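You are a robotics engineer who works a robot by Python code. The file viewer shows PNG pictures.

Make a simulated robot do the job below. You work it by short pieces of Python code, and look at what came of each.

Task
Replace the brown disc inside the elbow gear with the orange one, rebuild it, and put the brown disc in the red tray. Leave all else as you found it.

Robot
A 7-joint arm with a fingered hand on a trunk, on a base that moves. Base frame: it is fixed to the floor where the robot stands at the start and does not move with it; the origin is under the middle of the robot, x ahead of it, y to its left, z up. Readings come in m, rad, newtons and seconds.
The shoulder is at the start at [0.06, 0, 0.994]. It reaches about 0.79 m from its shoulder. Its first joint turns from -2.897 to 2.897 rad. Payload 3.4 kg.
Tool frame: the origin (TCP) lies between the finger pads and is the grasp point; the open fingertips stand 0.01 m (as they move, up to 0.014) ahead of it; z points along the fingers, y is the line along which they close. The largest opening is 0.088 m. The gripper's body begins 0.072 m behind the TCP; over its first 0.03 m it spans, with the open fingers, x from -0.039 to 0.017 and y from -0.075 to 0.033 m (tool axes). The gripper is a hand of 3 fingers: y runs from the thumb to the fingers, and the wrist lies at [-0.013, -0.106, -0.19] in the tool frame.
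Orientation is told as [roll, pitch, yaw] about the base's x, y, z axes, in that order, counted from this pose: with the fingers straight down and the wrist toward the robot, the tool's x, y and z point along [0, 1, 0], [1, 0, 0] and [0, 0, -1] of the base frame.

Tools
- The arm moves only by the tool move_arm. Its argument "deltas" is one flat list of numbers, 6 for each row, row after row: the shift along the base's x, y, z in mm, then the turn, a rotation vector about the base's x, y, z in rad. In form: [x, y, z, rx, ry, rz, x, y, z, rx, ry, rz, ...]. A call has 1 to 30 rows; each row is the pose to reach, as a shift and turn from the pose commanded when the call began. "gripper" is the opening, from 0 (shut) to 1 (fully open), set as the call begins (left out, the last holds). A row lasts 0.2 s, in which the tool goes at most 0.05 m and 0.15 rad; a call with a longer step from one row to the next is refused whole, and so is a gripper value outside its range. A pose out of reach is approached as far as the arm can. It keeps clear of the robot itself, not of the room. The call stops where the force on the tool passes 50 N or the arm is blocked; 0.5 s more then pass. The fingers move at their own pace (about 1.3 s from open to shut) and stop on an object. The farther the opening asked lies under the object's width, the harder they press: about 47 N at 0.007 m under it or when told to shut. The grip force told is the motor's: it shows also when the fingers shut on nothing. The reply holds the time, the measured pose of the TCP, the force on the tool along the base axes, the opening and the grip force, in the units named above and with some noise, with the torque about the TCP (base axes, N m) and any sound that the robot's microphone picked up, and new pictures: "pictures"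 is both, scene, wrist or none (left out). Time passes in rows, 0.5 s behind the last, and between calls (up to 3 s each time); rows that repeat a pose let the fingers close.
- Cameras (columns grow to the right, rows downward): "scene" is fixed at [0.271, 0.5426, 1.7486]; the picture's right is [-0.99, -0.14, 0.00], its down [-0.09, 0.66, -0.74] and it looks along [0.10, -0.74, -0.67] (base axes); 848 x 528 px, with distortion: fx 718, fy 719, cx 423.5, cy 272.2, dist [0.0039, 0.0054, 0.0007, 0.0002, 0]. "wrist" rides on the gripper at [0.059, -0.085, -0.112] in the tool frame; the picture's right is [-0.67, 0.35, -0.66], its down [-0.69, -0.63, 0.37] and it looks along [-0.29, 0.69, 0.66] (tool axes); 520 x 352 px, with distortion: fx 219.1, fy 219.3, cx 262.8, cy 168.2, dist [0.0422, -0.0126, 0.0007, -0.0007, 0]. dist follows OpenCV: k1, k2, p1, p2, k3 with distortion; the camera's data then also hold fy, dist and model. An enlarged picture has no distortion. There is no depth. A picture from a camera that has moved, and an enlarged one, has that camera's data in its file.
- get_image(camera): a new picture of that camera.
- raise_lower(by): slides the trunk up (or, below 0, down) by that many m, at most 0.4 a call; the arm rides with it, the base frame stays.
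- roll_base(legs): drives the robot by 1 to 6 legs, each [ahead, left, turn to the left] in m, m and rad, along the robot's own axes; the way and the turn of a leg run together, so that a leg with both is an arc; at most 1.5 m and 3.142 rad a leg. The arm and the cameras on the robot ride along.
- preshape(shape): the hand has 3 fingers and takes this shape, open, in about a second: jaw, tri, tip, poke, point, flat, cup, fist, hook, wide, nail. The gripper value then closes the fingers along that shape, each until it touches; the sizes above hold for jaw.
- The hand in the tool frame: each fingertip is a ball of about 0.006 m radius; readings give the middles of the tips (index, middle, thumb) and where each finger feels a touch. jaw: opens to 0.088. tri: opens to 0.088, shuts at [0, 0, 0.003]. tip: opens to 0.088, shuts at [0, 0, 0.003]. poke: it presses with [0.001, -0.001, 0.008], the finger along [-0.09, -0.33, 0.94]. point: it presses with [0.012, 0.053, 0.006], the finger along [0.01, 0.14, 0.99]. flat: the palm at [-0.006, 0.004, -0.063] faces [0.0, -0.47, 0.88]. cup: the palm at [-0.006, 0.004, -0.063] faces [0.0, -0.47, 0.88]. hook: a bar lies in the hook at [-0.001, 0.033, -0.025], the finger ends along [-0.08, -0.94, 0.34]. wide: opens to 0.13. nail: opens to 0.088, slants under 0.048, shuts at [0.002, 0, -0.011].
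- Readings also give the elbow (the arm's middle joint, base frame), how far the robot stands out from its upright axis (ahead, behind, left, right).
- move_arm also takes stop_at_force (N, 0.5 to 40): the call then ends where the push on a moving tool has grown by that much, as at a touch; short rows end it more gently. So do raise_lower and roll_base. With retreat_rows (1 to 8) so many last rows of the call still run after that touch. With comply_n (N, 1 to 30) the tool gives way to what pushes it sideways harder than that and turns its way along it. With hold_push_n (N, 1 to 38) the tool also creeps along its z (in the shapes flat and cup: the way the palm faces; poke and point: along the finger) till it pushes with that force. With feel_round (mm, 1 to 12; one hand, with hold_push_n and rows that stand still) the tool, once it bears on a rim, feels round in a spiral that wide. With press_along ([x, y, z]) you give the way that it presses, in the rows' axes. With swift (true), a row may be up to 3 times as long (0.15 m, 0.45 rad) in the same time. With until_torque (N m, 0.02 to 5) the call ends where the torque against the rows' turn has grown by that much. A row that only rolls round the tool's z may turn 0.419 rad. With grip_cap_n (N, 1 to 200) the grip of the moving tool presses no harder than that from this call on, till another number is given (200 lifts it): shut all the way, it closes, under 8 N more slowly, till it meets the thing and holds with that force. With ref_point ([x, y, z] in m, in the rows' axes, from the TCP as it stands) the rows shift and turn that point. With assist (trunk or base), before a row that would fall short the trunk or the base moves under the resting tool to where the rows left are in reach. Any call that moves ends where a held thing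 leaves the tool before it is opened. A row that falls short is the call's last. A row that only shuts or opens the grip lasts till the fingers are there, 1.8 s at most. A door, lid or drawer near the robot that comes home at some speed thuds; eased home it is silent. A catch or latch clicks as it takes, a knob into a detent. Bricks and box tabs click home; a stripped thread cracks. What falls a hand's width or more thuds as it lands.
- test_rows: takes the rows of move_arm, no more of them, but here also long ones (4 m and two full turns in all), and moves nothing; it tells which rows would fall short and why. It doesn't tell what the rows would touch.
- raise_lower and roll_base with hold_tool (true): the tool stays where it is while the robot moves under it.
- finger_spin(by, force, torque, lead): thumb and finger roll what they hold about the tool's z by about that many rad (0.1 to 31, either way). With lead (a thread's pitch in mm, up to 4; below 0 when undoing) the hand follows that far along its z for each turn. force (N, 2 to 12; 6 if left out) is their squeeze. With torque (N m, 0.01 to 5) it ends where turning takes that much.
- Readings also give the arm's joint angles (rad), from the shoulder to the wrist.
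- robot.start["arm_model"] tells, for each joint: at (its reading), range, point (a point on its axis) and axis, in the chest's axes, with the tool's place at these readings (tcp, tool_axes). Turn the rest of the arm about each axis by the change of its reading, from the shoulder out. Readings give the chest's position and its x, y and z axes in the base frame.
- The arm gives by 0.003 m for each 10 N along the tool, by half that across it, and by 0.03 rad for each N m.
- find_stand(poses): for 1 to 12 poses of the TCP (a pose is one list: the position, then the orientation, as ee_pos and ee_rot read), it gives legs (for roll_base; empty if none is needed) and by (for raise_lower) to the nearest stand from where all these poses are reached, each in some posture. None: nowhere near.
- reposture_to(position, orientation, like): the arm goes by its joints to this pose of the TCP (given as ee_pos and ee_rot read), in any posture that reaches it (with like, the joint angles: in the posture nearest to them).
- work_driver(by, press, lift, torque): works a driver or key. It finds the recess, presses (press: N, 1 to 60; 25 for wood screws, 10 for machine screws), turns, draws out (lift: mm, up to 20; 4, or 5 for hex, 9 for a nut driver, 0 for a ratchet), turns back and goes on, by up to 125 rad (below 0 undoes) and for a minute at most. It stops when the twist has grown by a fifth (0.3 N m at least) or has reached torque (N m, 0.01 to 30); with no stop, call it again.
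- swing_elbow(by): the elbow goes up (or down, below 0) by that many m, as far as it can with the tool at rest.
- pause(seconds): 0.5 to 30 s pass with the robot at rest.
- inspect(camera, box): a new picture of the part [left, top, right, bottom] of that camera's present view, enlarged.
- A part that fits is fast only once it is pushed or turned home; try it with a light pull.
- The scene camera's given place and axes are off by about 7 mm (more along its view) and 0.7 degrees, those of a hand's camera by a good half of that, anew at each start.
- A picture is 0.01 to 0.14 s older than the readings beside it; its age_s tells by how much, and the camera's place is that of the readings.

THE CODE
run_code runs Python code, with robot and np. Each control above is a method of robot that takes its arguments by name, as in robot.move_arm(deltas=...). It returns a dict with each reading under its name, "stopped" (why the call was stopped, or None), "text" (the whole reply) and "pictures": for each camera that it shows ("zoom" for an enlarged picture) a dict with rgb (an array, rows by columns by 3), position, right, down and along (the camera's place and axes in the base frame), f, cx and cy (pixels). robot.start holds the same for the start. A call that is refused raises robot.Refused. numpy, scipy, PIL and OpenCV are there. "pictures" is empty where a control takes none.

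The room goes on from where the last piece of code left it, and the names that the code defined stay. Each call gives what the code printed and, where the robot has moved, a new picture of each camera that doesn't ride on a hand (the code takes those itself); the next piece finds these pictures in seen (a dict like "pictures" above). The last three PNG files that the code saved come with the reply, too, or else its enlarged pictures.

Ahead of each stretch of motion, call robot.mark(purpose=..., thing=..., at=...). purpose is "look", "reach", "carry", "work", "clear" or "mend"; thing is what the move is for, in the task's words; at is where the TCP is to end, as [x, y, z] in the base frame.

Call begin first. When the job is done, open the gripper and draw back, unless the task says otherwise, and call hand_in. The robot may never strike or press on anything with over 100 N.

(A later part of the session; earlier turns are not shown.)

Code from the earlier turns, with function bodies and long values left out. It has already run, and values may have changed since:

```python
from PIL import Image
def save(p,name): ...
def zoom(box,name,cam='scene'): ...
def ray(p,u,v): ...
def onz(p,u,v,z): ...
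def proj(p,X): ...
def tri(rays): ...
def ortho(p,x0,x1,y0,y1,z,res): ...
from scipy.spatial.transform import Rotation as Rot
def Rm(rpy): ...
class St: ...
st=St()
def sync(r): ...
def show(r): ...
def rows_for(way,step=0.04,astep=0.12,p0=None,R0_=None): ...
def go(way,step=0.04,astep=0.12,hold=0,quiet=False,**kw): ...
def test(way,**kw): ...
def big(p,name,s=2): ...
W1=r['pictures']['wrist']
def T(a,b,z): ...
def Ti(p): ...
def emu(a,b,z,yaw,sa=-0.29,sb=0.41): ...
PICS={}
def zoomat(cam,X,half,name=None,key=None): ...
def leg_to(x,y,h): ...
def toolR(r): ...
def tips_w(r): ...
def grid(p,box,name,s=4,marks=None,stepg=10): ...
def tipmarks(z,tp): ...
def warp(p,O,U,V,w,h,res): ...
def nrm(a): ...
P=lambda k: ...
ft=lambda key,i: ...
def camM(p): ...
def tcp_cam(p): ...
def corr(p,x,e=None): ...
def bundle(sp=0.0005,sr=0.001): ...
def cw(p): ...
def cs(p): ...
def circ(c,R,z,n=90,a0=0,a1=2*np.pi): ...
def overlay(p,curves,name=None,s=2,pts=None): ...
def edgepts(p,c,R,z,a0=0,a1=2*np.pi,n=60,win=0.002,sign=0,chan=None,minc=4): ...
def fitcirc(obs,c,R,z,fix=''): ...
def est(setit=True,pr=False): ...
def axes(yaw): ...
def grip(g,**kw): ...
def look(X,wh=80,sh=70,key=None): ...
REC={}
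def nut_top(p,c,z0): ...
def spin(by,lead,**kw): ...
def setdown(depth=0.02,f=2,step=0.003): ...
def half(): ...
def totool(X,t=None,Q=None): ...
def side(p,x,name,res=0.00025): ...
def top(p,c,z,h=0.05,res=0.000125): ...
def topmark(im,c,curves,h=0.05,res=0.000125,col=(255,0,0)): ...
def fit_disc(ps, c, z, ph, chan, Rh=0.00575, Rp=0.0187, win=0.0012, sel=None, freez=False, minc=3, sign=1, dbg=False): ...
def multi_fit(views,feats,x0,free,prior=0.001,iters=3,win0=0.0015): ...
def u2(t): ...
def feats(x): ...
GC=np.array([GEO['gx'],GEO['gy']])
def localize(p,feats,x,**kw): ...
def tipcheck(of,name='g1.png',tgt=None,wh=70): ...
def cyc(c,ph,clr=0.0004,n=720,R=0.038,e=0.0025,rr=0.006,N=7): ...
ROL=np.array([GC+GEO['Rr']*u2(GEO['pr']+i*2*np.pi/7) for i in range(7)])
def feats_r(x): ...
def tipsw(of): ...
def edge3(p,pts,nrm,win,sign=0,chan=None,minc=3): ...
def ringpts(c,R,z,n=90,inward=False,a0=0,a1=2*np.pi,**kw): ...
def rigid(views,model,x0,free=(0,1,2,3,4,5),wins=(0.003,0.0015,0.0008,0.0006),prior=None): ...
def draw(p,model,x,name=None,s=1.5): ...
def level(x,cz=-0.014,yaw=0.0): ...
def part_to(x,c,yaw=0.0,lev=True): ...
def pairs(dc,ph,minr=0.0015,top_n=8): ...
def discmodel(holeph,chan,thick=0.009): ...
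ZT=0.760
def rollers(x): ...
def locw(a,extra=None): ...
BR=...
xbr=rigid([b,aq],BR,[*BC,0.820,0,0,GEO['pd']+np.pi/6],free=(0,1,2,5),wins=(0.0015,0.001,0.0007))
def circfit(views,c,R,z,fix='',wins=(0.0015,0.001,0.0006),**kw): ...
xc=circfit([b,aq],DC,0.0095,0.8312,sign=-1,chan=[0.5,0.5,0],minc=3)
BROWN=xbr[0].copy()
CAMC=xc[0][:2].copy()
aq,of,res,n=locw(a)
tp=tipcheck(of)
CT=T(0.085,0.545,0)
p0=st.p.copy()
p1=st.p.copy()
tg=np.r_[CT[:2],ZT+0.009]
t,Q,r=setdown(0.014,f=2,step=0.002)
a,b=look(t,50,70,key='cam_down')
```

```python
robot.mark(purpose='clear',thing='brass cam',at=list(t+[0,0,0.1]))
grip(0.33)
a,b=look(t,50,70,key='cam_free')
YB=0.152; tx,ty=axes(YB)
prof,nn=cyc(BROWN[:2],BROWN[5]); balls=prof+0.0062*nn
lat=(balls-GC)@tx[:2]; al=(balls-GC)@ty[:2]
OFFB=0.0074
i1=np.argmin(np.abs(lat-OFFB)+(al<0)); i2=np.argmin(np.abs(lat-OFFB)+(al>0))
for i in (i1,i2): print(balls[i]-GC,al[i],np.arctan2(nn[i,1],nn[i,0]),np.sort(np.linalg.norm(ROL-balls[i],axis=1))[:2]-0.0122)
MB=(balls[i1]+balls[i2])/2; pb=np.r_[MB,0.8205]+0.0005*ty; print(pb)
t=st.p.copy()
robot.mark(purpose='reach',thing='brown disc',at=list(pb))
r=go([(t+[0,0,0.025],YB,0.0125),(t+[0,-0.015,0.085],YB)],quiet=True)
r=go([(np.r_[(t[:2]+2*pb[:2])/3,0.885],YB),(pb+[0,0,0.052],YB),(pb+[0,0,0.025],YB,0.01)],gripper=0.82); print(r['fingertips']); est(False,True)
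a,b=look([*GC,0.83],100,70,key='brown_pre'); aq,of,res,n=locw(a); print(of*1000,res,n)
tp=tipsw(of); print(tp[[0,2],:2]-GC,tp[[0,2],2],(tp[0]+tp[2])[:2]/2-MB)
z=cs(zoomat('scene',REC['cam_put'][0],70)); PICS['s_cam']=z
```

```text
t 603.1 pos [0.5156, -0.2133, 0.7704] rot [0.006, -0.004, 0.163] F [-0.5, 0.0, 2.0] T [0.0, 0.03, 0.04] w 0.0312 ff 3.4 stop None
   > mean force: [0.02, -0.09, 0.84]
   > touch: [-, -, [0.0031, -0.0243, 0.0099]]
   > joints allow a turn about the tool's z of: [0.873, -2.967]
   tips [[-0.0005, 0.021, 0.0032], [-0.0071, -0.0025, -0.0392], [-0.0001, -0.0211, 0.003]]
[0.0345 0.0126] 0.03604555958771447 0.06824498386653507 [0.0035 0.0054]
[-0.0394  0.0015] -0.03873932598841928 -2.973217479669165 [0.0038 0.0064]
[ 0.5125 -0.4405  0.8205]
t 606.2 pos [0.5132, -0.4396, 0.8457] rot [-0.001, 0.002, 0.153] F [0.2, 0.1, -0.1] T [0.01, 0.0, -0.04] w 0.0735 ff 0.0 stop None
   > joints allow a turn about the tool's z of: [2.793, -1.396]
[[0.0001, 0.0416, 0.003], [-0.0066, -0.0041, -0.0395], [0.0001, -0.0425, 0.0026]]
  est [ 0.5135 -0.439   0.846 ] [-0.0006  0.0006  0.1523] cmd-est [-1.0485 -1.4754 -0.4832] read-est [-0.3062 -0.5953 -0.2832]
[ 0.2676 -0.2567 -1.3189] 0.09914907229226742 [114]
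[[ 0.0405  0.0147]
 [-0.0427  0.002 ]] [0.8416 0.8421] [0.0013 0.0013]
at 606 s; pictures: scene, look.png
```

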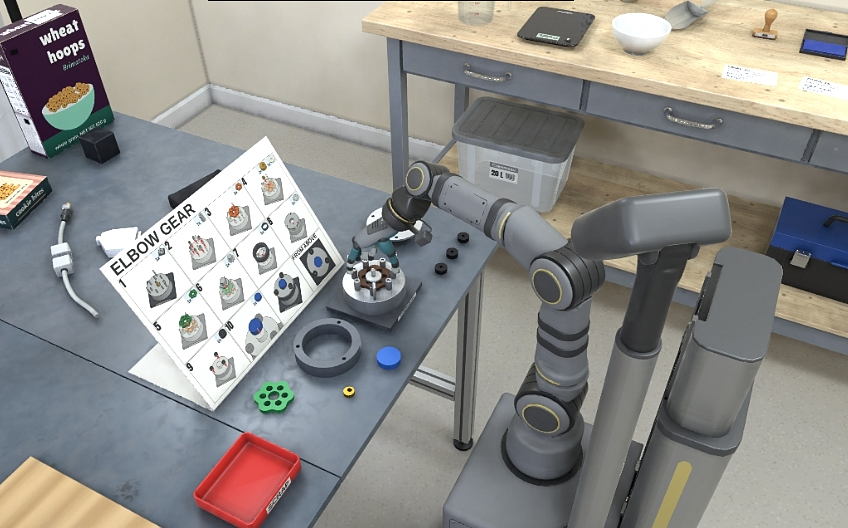

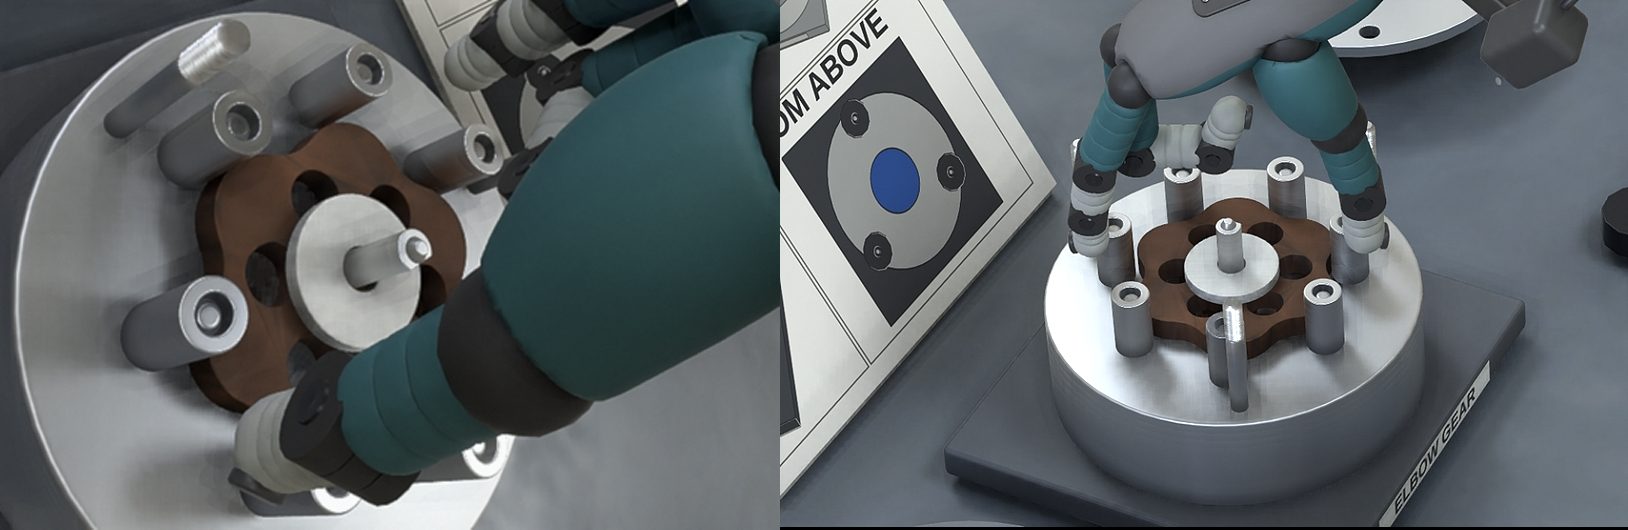

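```python
p0=st.p.copy()
r=go([(p0+[-0.001,-0.0005,-0.005],None,0.005),(p0+[-0.001,-0.0005,-0.020],None,0.004),(p0+[-0.001,-0.0005,-0.027],None,0.0015)],stop_at_force=3.5); print(r['fingertips']); est(bool(r['stopped']),True)
a,b=look([*GC,0.825],100,70,key='brown_at'); aq,of,res,n=locw(a); print(of*1000,res,n)
tp=tipcheck(of,wh=110); print(tp[[0,2],:2]-GC,tp[[0,2],2],(tp[0]+tp[2])[:2]/2-MB)
```

```text
t 609.2 pos [0.5129, -0.4412, 0.8211] rot [-0.003, 0.001, 0.152] F [-0.6, -0.8, 2.5] T [-0.02, 0.02, 0.03] w 0.0735 ff 0.0 stop stopped in row 11: the force on the tool changed by as much as was asked; the commanded pose now lies on the row's line, as far along as the tool got
   > touch: [-, [-0.0093, 0.0025, -0.0196], -]
   > joints allow a turn about the tool's z of: [2.793, -1.396]
   > stopped in row 11: the force on the tool changed by as much as was asked; the commanded pose now lies on the row's line, as far along as the tool got
[[0.0001, 0.0416, 0.003], [-0.0081, -0.0033, -0.0406], [0.0001, -0.0425, 0.0026]]
  est [ 0.5109 -0.4398  0.8221] [-0.0033  0.001   0.1526] cmd-est [ 1.9713 -1.4233 -1.0128] read-est [ 1.9713 -1.4233 -1.0128]
[ 1.9068  0.2138 -2.4296] 0.07096853560229627 [112]
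[[ 0.0395  0.0145]
 [-0.0436  0.0017]] [0.8166 0.8171] [0.0004 0.001 ]
at 609 s; pictures: scene, look.png, g1.png
```

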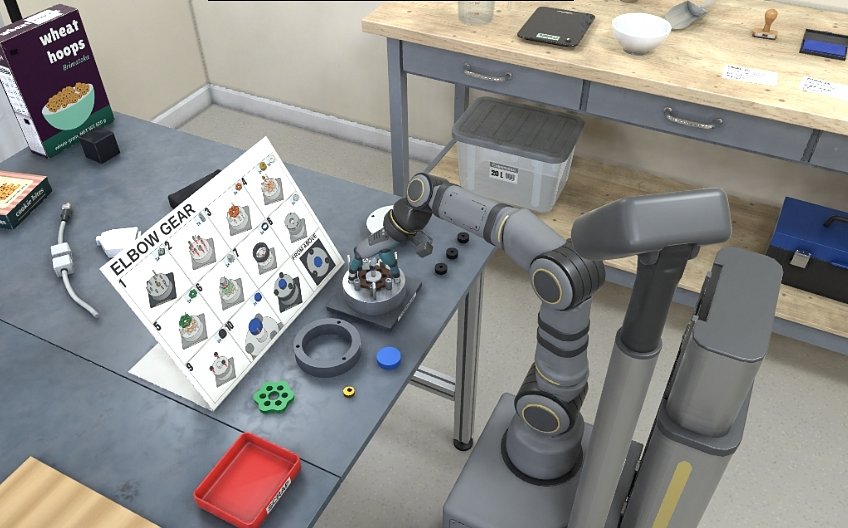

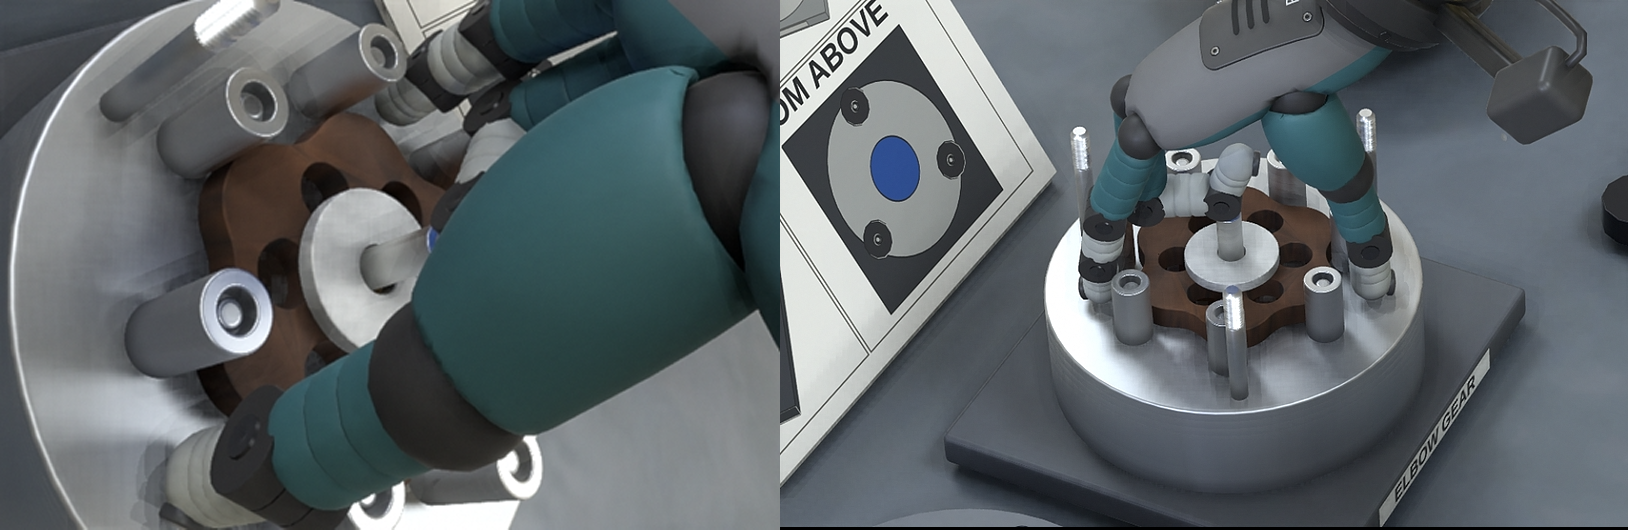

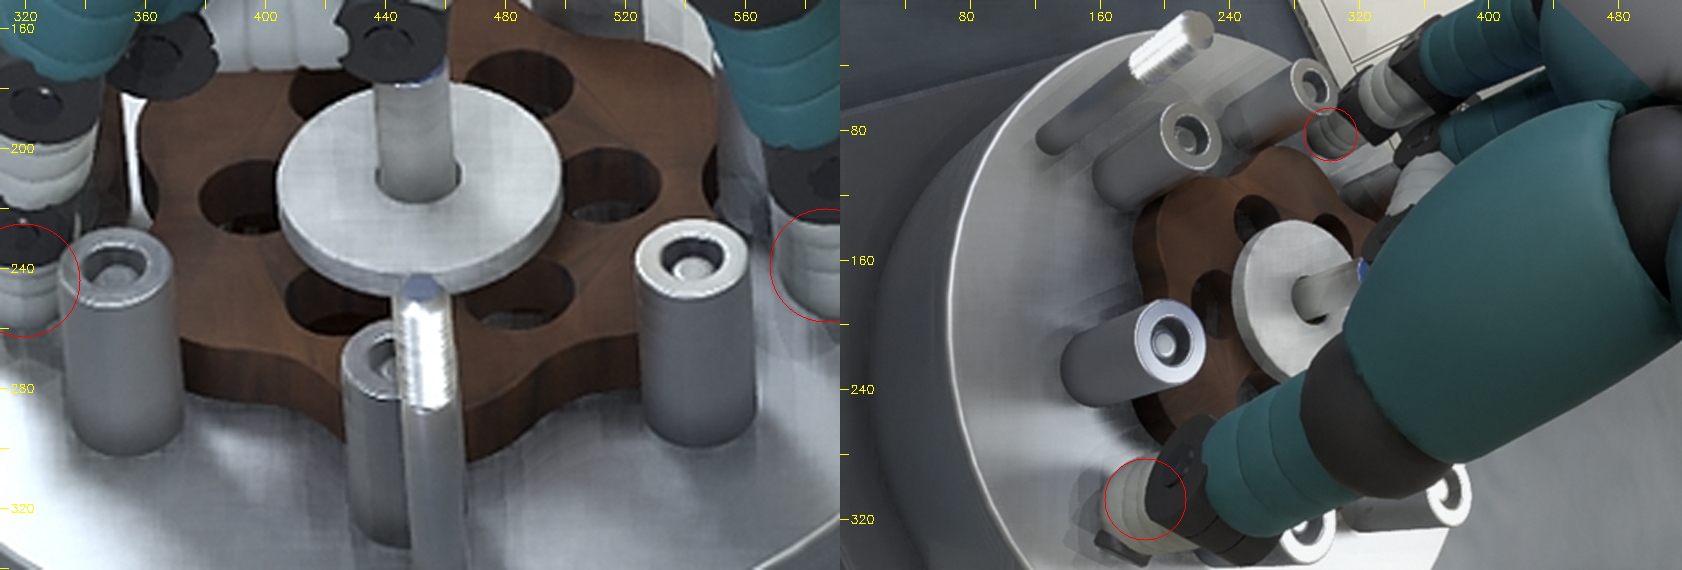

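```python
p0=st.p.copy()
r=go([(p0+[0,0,-0.0001],None),(p0+[0,0,-0.0008],None)],hold=3,gripper=0.0,grip_cap_n=5); print(r['fingertips']); t,Q=est(False,True); REC['brown_pick']=(t.copy(),Q,st.p.copy(),st.R,r['fingertips'])
a,b=look([*GC,0.825],100,70,key='brown_grip')
BT=T(0.085,0.635,0)
robot.mark(purpose='carry',thing='brown disc with the washer',at=[*BT[:2],0.769])
p0=st.p.copy()
r=go([(p0+[0,0,0.010],None,0.002)],stop_at_force=6); print(r['fingertips']); est(False,True)
a,b=look([*GC,0.83],100,70,key='brown_up')
```

```text
t 611.2 pos [0.5134, -0.4403, 0.819] rot [-0.001, 0.001, 0.152] F [-0.7, -0.3, 0.0] T [0.01, -0.01, 0.01] w 0.0574 ff 5.7 stop None
   > mean force: [-0.28, -0.36, 0.58]
   > touch: [[0.001, 0.0311, 0.0034], -, [-0.0012, -0.0316, 0.002]]
   > joints allow a turn about the tool's z of: [2.967, -1.396]
[[0.0003, 0.034, 0.0028], [-0.0067, -0.0026, -0.0469], [0.0006, -0.037, 0.0017]]
  est [ 0.5114 -0.4403  0.8198] [-0.0025  0.0022  0.1522] cmd-est [-0.4292  0.5603  1.5579] read-est [ 2.0421  0.0369 -0.7549]
t 612.8 pos [0.5125, -0.442, 0.8295] rot [-0.002, 0.001, 0.153] F [0.2, 0.3, 0.2] T [0.04, 0.0, -0.01] w 0.057 ff 5.0 stop None
   > touch: [[0.0004, 0.031, 0.0025], -, [0.0005, -0.0318, 0.002]]
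   > joints allow a turn about the tool's z of: [2.793, -1.396]
[[0.0002, 0.0346, 0.0036], [-0.0067, -0.0016, -0.0465], [0.0003, -0.0357, 0.0018]]
  est [ 0.5117 -0.4412  0.8301] [-0.0033  0.0024  0.1539] cmd-est [-0.8035  1.402   1.2201] read-est [ 0.7678 -0.8214 -0.5927]
at 613 s; pictures: scene, look.png
```

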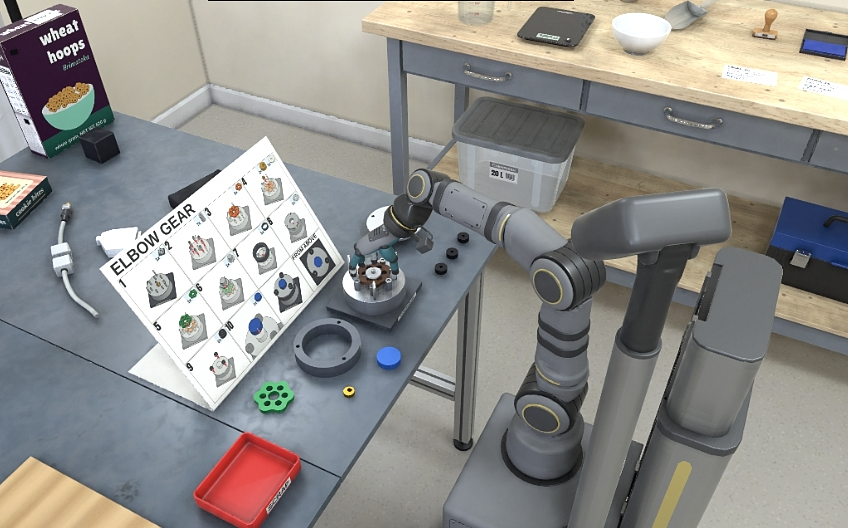

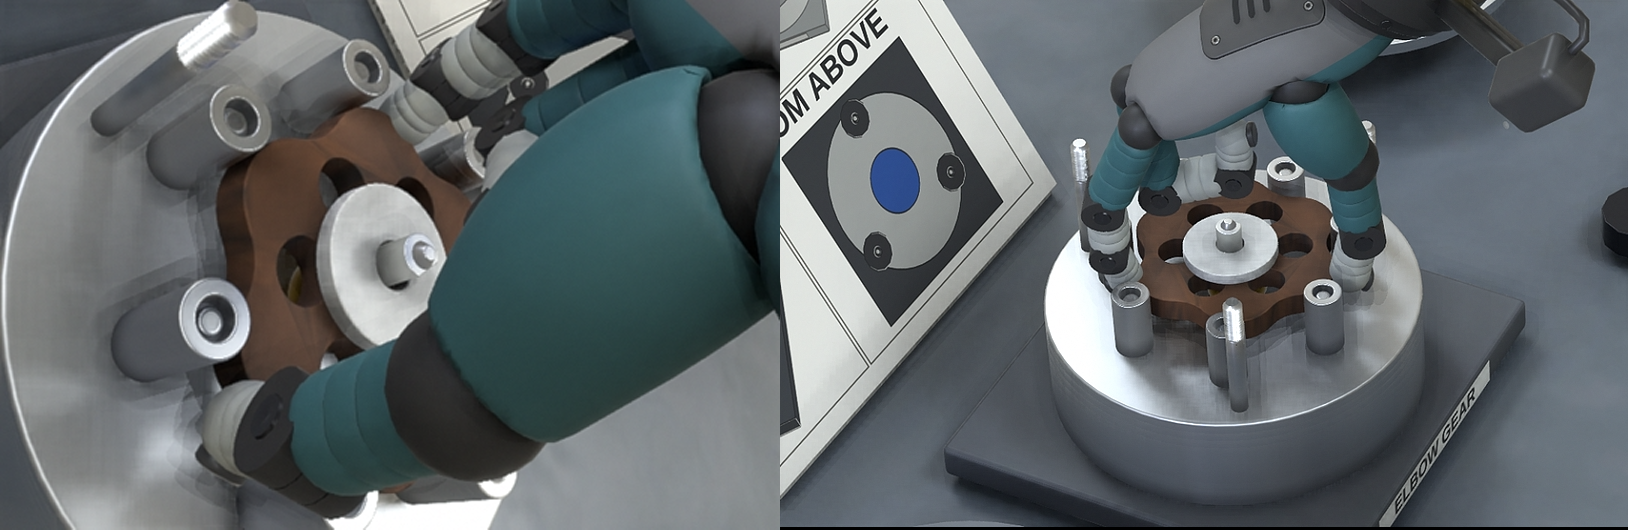

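```python
p0=st.p.copy()
r=go([(p0+[0,0,0.016],None,0.002),(p0+[0,0,0.044],None,0.005)],stop_at_force=4); print(r['fingertips']); est(False,True)
a,b=look([*GC,0.85],100,70,key='brown_up2')
xb=rigid([b],BR,[*BROWN[:2],0.873,0,0,BROWN[5]],wins=(0.003,0.002,0.001,0.0007)); print(xb)
```

```text
t 616.1 pos [0.5128, -0.4397, 0.8724] rot [-0.003, 0.002, 0.152] F [0.2, -0.2, 0.3] T [0.0, 0.05, -0.01] w 0.0565 ff 5.5 stop None
   > touch: [[0.0007, 0.0311, 0.0035], -, [-0.001, -0.0306, 0.0023]]
   > joints allow a turn about the tool's z of: [2.618, -1.222]
[[0.0002, 0.0346, 0.0036], [-0.0067, -0.0016, -0.0465], [-0.0004, -0.0363, 0.0011]]
  est [ 0.5124 -0.4391  0.8722] [-0.0015  0.0019  0.1535] cmd-est [-1.5135 -0.6673  3.0807] read-est [ 0.3578 -0.5906  0.1679]
(array([ 0.512 , -0.442 ,  0.8783, -0.0022,  0.0084,  0.7135]), 0.18649898955180877, 91)
at 616 s; pictures: scene, look.png
```

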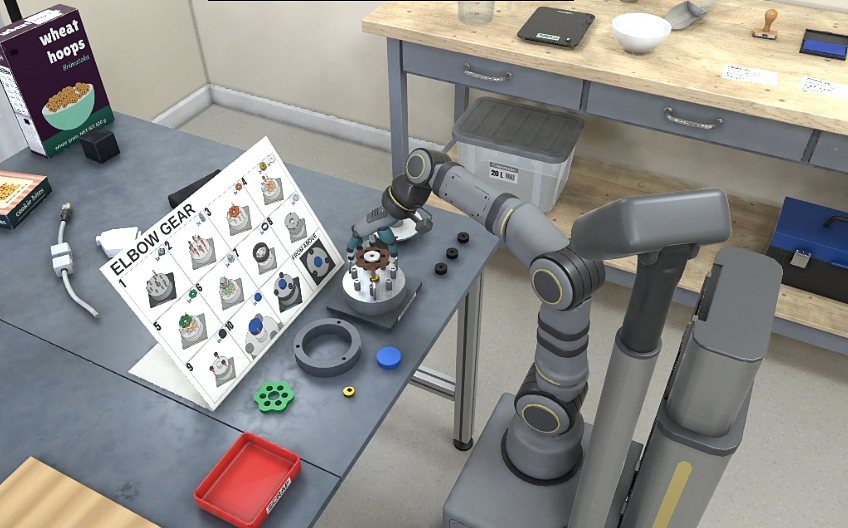

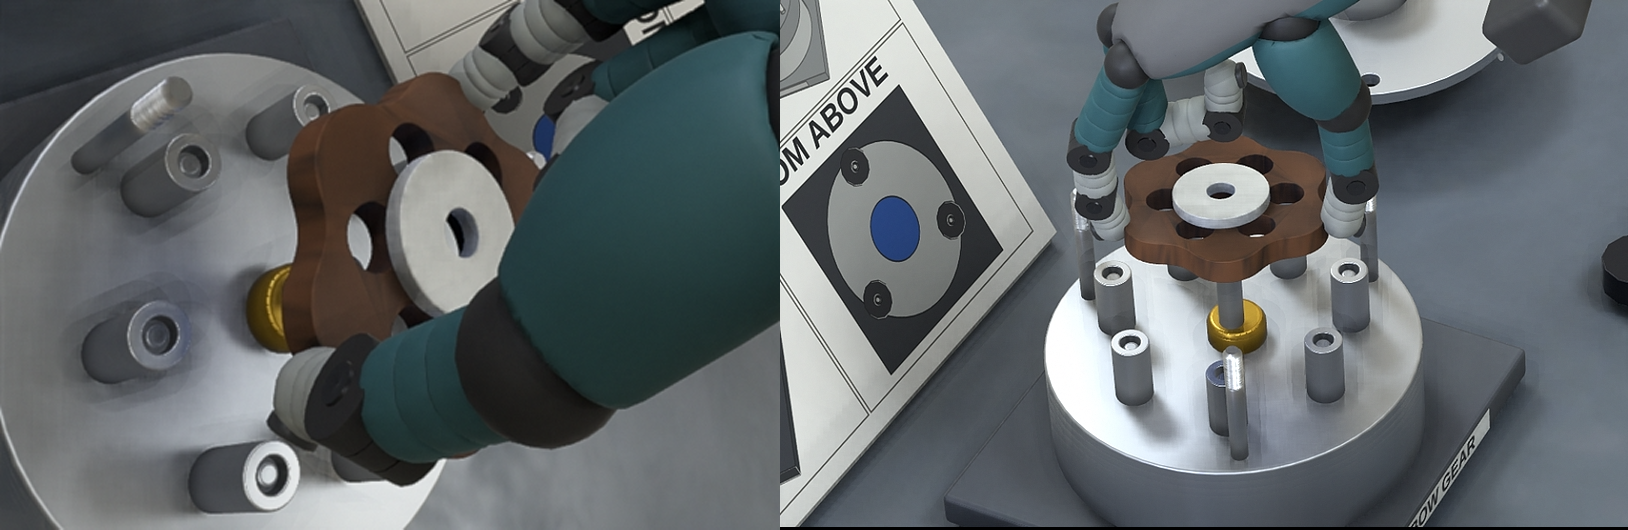

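```python
def multistart(views,model,x0,tilts,axis,dz=(0,),**kw):
    best=None
    for tl in tilts:
        for d in dz:
            x=np.array(x0,float); x[3:5]+=tl*np.array(axis[:2]); x[2]+=d
            try: o=rigid(views,model,x,**kw)
            except Exception as ex: continue
            sc=o[2]/(0.05+o[1])
            if best is None or sc>best[0]: best=(sc,o)
    return best[1]
tx,ty=axes(YB)
for k,z0 in (('brown_up',0.829),('brown_up2',0.871)):
    a,b,_=PICS[k]
    xb=multistart([b],BR,[*BROWN[:2],z0,0,0,BROWN[5]],(0,0.06,0.12,0.18),ty,dz=(-0.002,0,0.002),wins=(0.002,0.0012,0.0007),prior=[0.002,0.002,0.002,1,1,1]); print(k,xb)
    xa=multistart([a],BR,xb[0],(0,),ty,dz=(-0.001,0,0.001,0.002),wins=(0.002,0.0012,0.0007),prior=[0.002,0.002,0.002,1,1,1]); print(k,xa)
A=draw(b,BR,xb[0],None,2.5)[250:850,700:1500]; B=draw(a,BR,xa[0],None,1.7)[:598]; Image.fromarray(np.hstack([A[:598],B])).save('g1.png')
```

```text
brown_up (array([ 0.513 , -0.4494,  0.8284,  0.0062, -0.0033,  0.7288]), 0.11708878690552815, 211)
brown_up (array([ 0.5129, -0.4516,  0.8287,  0.0659,  0.017 ,  0.7247]), 0.1412041258829818, 146)
brown_up2 (array([ 0.513 , -0.445 ,  0.8736,  0.0983,  0.0194,  0.7298]), 0.10769325597903556, 193)
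brown_up2 (array([ 0.5128, -0.4447,  0.8753,  0.1767,  0.0289,  0.7238]), 0.1002345038573077, 47)
at 616 s; pictures: g1.png
```

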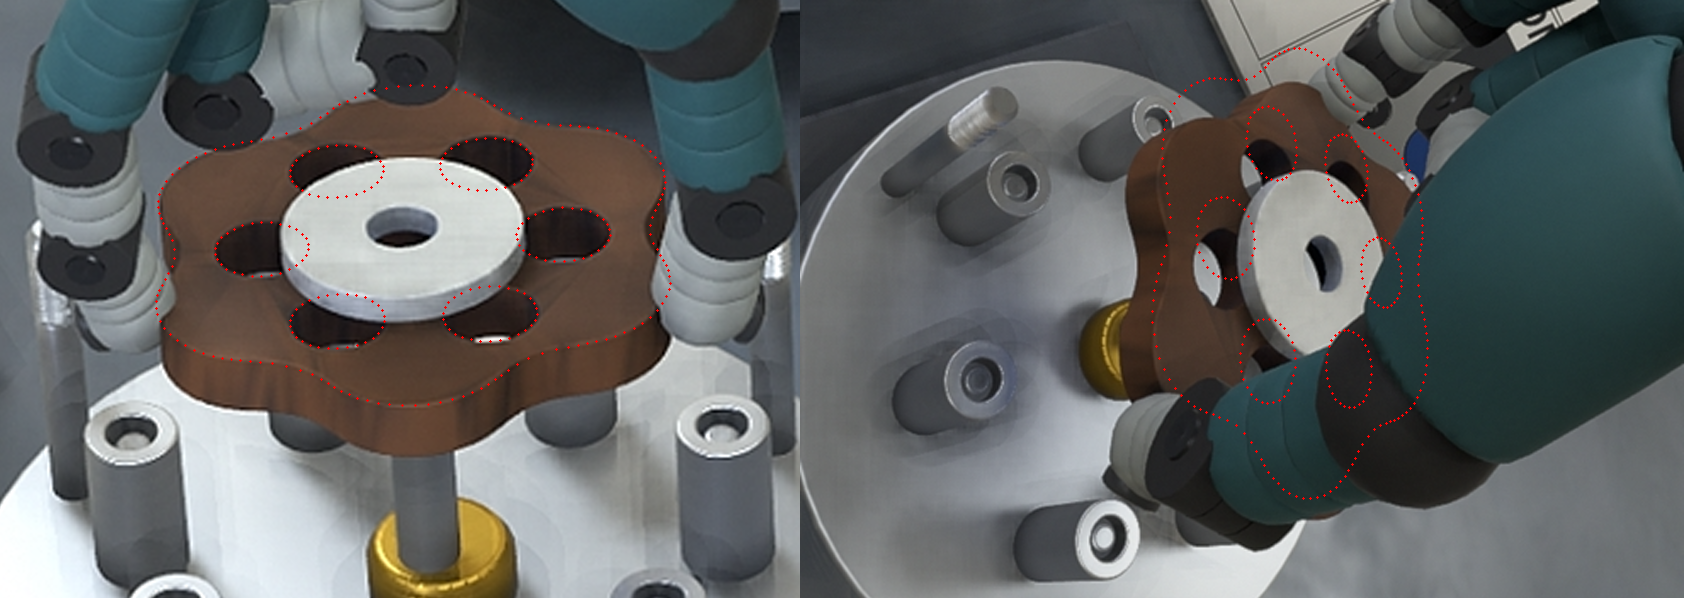

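```python
p1=st.p.copy(); tg=np.r_[BT[:2]+0.0105*tx[:2],ZT+0.0095]
Qc=Rot.from_rotvec(-0.11*ty)*st.R
r=go([(p1+[0,0.003,0.004],Qc),(np.r_[p1[:2]*0.7+tg[:2]*0.3,0.872],None,0.03),(np.r_[p1[:2]*0.12+tg[:2]*0.88,0.825],None,0.04),(tg+[0,0,0.025],None,0.03),(tg+[0,0,0.008],None,0.017)],grip_cap_n=7); t,Q=est(False,True)
a,b=look(t,100,70,key='brown_over')
xb=multistart([b],BR,[*(t[:2]-0.0105*tx[:2]),t[2]-0.001,0,0,BROWN[5]],(-0.06,0,0.06,0.12,0.18),ty,dz=(-0.002,0,0.002),wins=(0.002,0.0012,0.0007),prior=[0.002,0.002,0.002,1,1,1]); print(xb)
```

```text
t 619.8 pos [0.5451, -0.1183, 0.7742] rot [-0.108, 0.004, 0.152] F [0.0, -0.6, -1.0] T [0.02, 0.03, 0.01] w 0.0563 ff 6.8 stop None
   > touch: [[-0.0006, 0.03, 0.003], -, [-0.0005, -0.0325, 0.0029]]
   > joints allow a turn about the tool's z of: [2.094, -2.618]
  est [ 0.5457 -0.119   0.7741] [-0.107   0.0046  0.1525] cmd-est [-0.9705  0.9731  3.446 ] read-est [-0.5665  0.6646  0.146 ]
(array([ 0.5456, -0.1269,  0.7751,  0.0142,  0.0056,  0.7271]), 0.11695240206388569, 187)
at 620 s; pictures: scene, look.png
```

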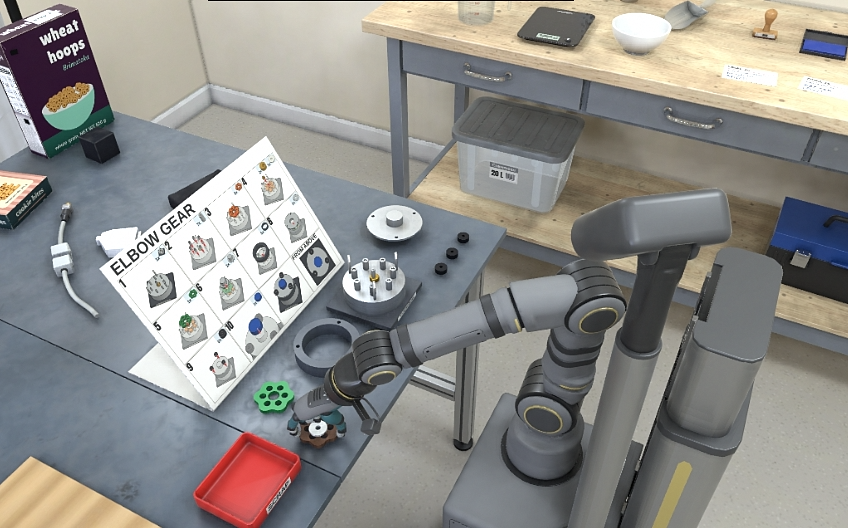

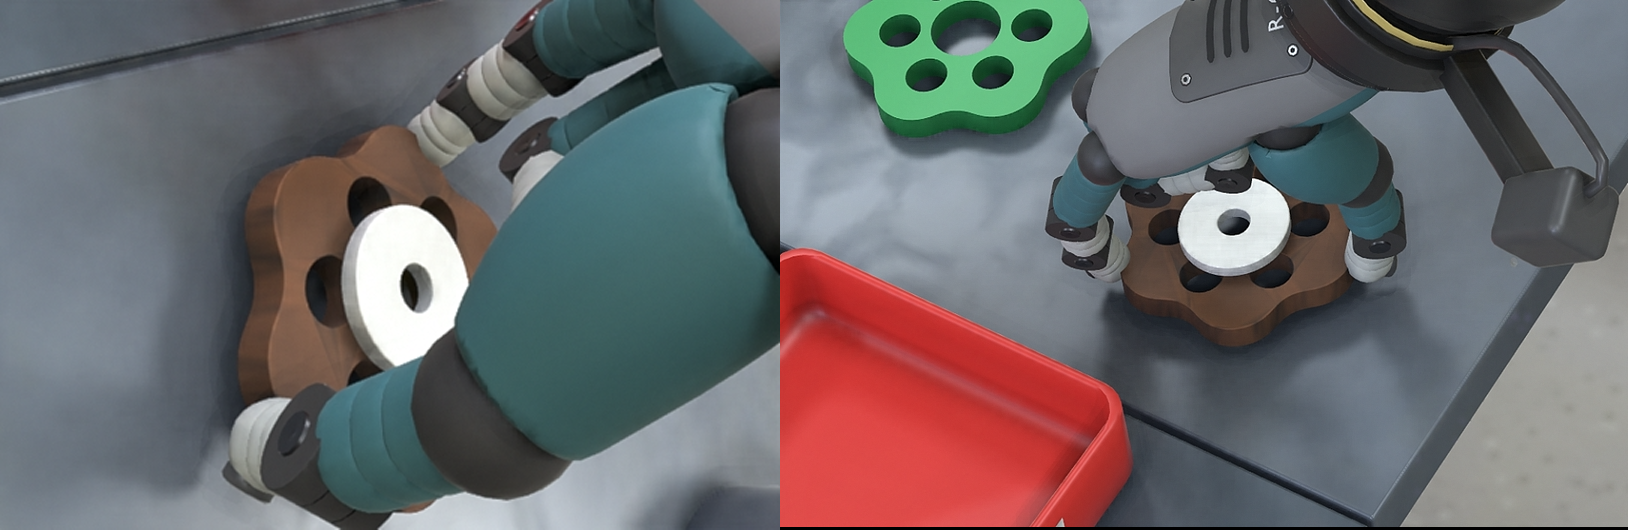

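```python
t,Q,r=setdown(0.012,f=2,step=0.002); REC['brown_put']=(t.copy(),Q,r['fingertips'])
robot.mark(purpose='clear',thing='brown disc',at=list(t+[0,0,0.1]))
grip(0.82)
t=st.p.copy()
r=go([(t+[0,0,0.02],None,0.01),(t+[0.02,0.01,0.11],0.0)]); est(False,True)
a,b=look(t,100,70,key='brown_free')
z=cs(zoomat('scene',[*GC,0.82],70,'g1.png')); PICS['s_empty']=z
Wn=cw(robot.get_image(camera='wrist')['pictures']['wrist']); big(Wn,'w.png',2); PICS['W_before_drive']=(Wn,dict(st.r)); print(st.r['text'])
```

```text
t 621.4 pos [0.5469, -0.1182, 0.7697] rot [-0.108, 0.002, 0.152] F [-0.2, 0.4, 1.9] T [0.02, -0.05, -0.01] w 0.0562 ff 7.0 stop stopped in row 5: the force on the tool changed by as much as was asked; the commanded pose now lies on the row's line, as far along as the tool got
   > touch: [[0.0005, 0.0314, 0.0045], -, [-0.0016, -0.0318, 0.0028]]
   > joints allow a turn about the tool's z of: [2.269, -2.618]
   > stopped in row 5: the force on the tool changed by as much as was asked; the commanded pose now lies on the row's line, as far along as the tool got
  est [ 0.5471 -0.1177  0.7702] [-0.1092  0.0001  0.1516] cmd-est [-0.2196 -0.4995 -0.4891] read-est [-0.2196 -0.4995 -0.4891]
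t 622.8 pos [0.5468, -0.1183, 0.7692] rot [-0.108, 0.004, 0.152] F [0.1, -0.5, 0.0] T [-0.02, 0.0, -0.02] w 0.0708 ff 0.0 stop None
   > mean force: [-0.12, -0.13, 0.59]
   > joints allow a turn about the tool's z of: [2.269, -2.618]
   tips [[0.0011, 0.0422, 0.0033], [-0.0073, -0.0026, -0.0402], [-0.0001, -0.0426, 0.0025]]
t 624.3 pos [0.5675, -0.1104, 0.8788] rot [-0.006, 0.004, -0.003] F [0.3, -0.7, 0.1] T [0.0, 0.0, 0.03] w 0.0707 ff 0.1 stop None
   > joints allow a turn about the tool's z of: [1.396, -2.094]
  est [ 0.5659 -0.1088  0.8795] [-0.0036  0.0029 -0.0016] cmd-est [1.2379 1.14   0.7197] read-est [ 1.6182 -1.5595 -0.6694]
time: 624.3
ee_pos: [0.5675, -0.1104, 0.8788]
ee_rot: [-0.006, 0.004, -0.003]
force: [0.3, -0.7, 0.1]
torque: [0.0, 0.0, 0.03]
grip_width: 0.0707
finger_force: 0.1
shape: tip
fingertips: [[0.0011, 0.0422, 0.0033], [-0.0073, -0.0026, -0.0402], [-0.0001, -0.0426, 0.0025]]
joint angles: [-0.056, -0.154, 0.595, 1.703, -0.147, 0.962, 0.389]
elbow: [0.1669, -0.2195, 1.0341]
joints allow a turn about the tool's z of: [1.396, -2.094]
trunk travel left (down, up): [-0.248, 0.342]
robot x, y, heading: [0.1191, -0.2244, -0.329]
stands out: [0.438, 0.271, 0.295, 0.263]
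chest position: [0.1157, -0.2231, 0.7754]
chest axes: [[0.9459, -0.3244, 0.0006], [0.3244, 0.9459, -0.0008], [-0.0003, 0.001, 1.0]]
at 624 s; pictures: scene, look.png, g1.png, w.png
```

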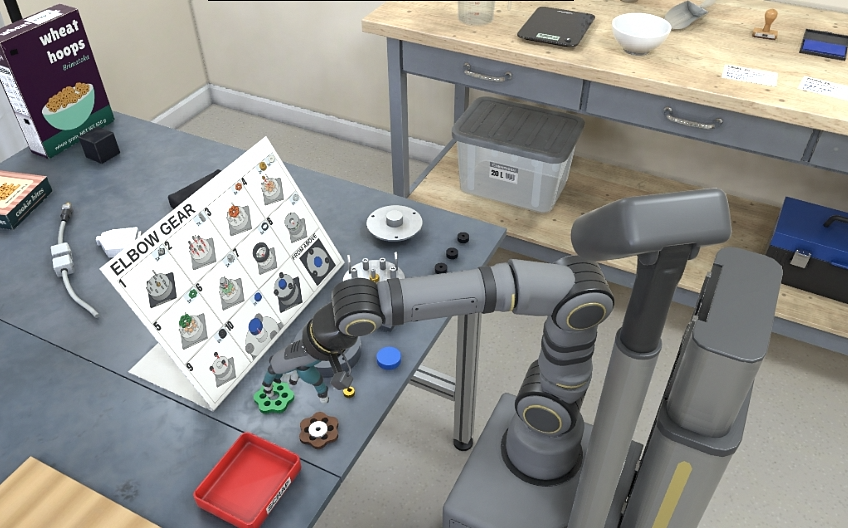

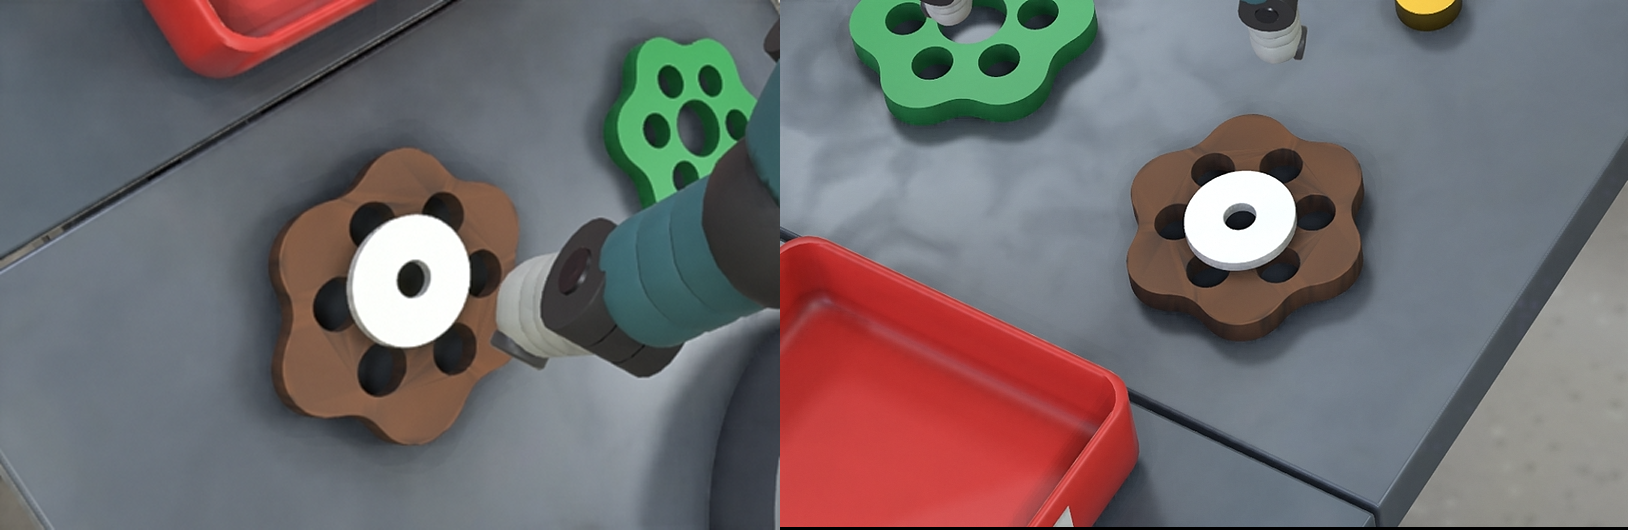

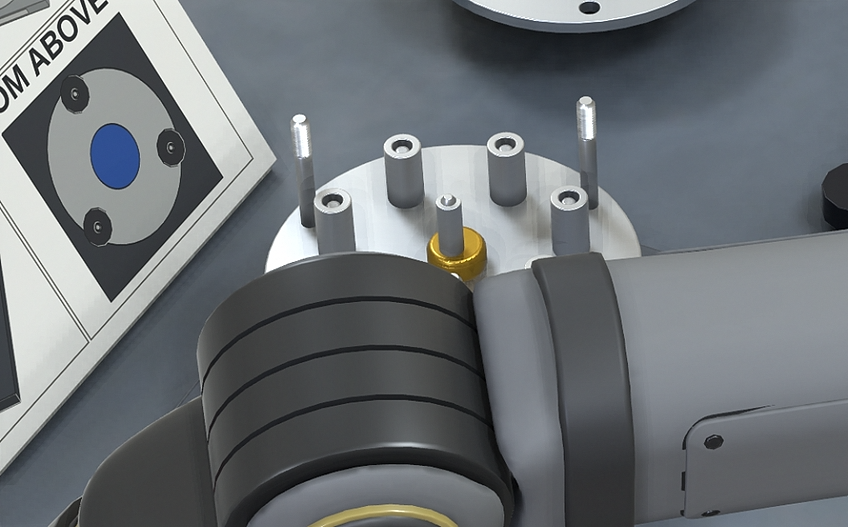

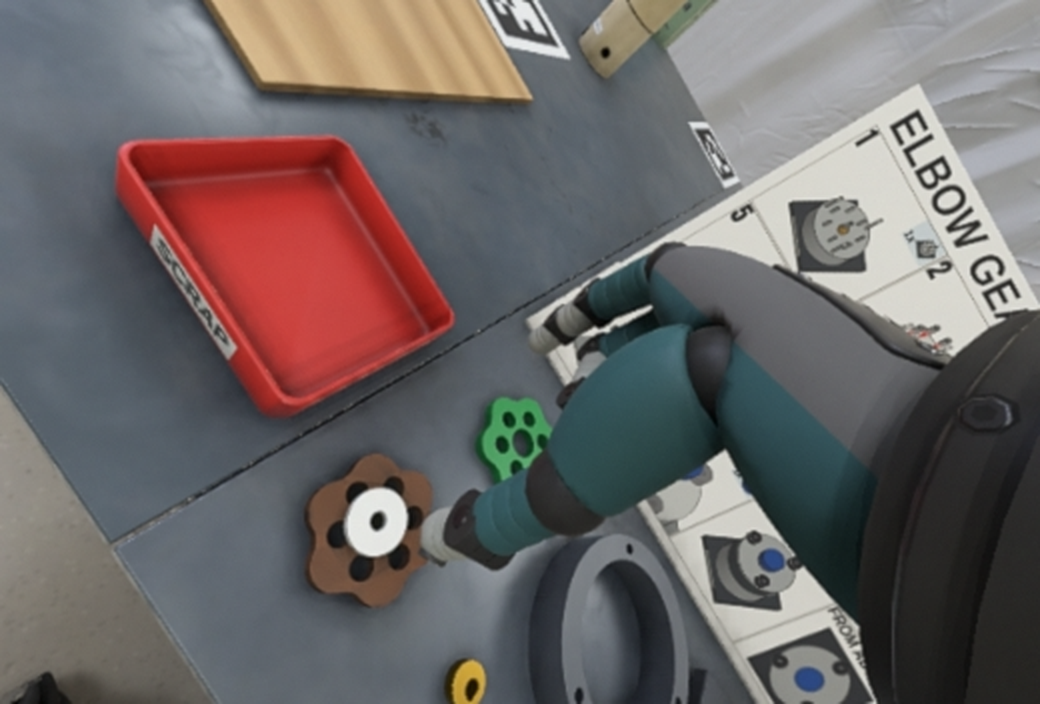

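```python
W1c=cw(W1)
print('leg foot',Ti(onz(W1c,197.5,75,0.0)))
fl=np.array([T(a_,b_,0) for a_ in (-0.58,-0.02) for b_ in np.arange(0.6,1.35,0.05)]+[T(a_,1.3,0) for a_ in np.arange(-0.58,0,0.05)])
overlay(W1c,[fl,circ([0.271,0.5426],0.02,0,20)],'g1.png',2.2)
print(Ti(onz(W1c,290.5,88,0.785)),Ti(onz(W1c,290.5,88,0.80)))
for n,(u,v) in dict(rack1=(295,81),rack2=(278,52)).items(): print(n,Ti(onz(W1c,u,v,0.762)))
```

```text
leg foot [0.0754 1.9309 0.    ]
[0.2785 1.2441 0.785 ] [0.2607 1.2161 0.8   ]
rack1 [0.3441 1.3712 0.762 ]
rack2 [0.2225 1.4869 0.762 ]
at 624 s; pictures: g1.png
```

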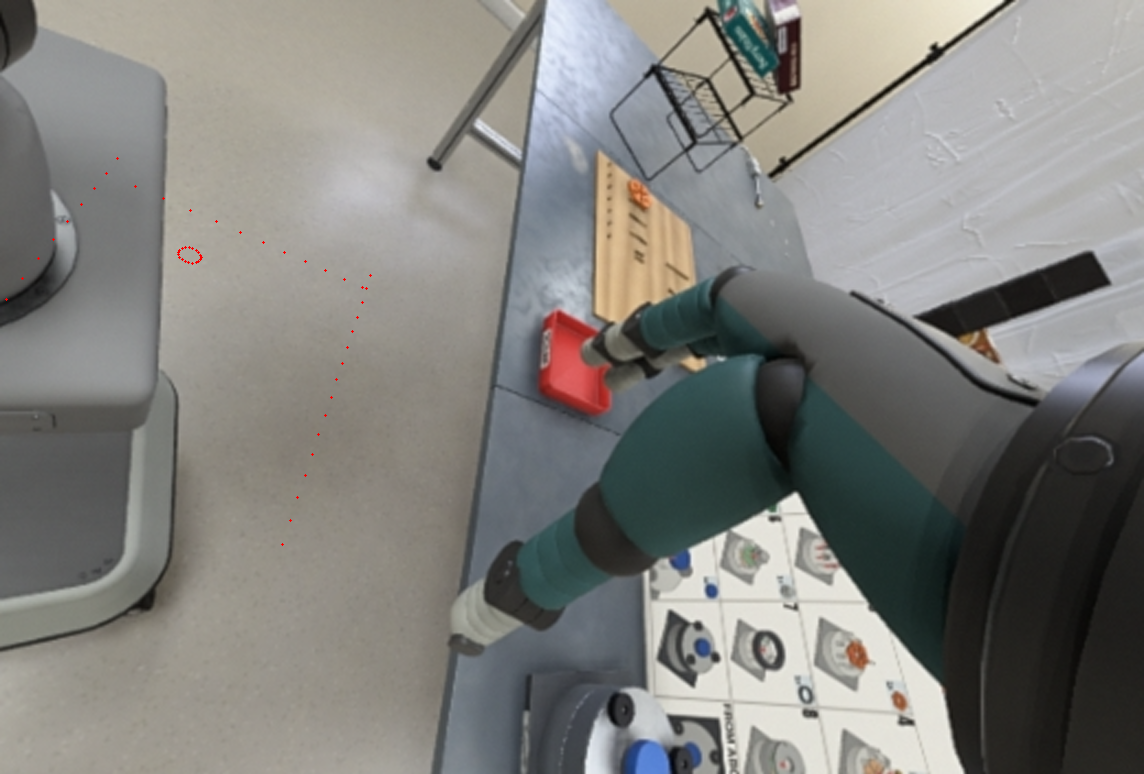

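```python
HOME=list(st.r['robot x, y, heading'])
OC=T(0.275,1.24,0.785)
robot.mark(purpose='reach',thing='orange disc',at=list(OC))
r=robot.roll_base(legs=[[0.0,0.60,0.0]]); sync(r); show(r); print(r['robot x, y, heading']); est(True,True)
Wn=cw(robot.get_image(camera='wrist')['pictures']['wrist']); big(Wn,'w.png',2); PICS['W_or0']=(Wn,dict(st.r))
z=cw(zoomat('wrist',OC,50)); big(z,'g1.png',2); PICS['or0']=z
```

```text
t 627.8 pos [0.766, 0.461, 0.8781] rot [-0.005, 0.002, -0.01] F [0.3, -0.4, 0.3] T [-0.04, 0.0, -0.04] w 0.0707 ff 0.0 stop None
[0.3173, 0.349, -0.342]
  est [0.7667 0.4623 0.8799] [-0.0055 -0.     -0.0105] cmd-est [-0.6737 -1.2969 -1.8288] read-est [-0.6737 -1.2969 -1.8288]
at 628 s; pictures: scene, w.png, g1.png
```

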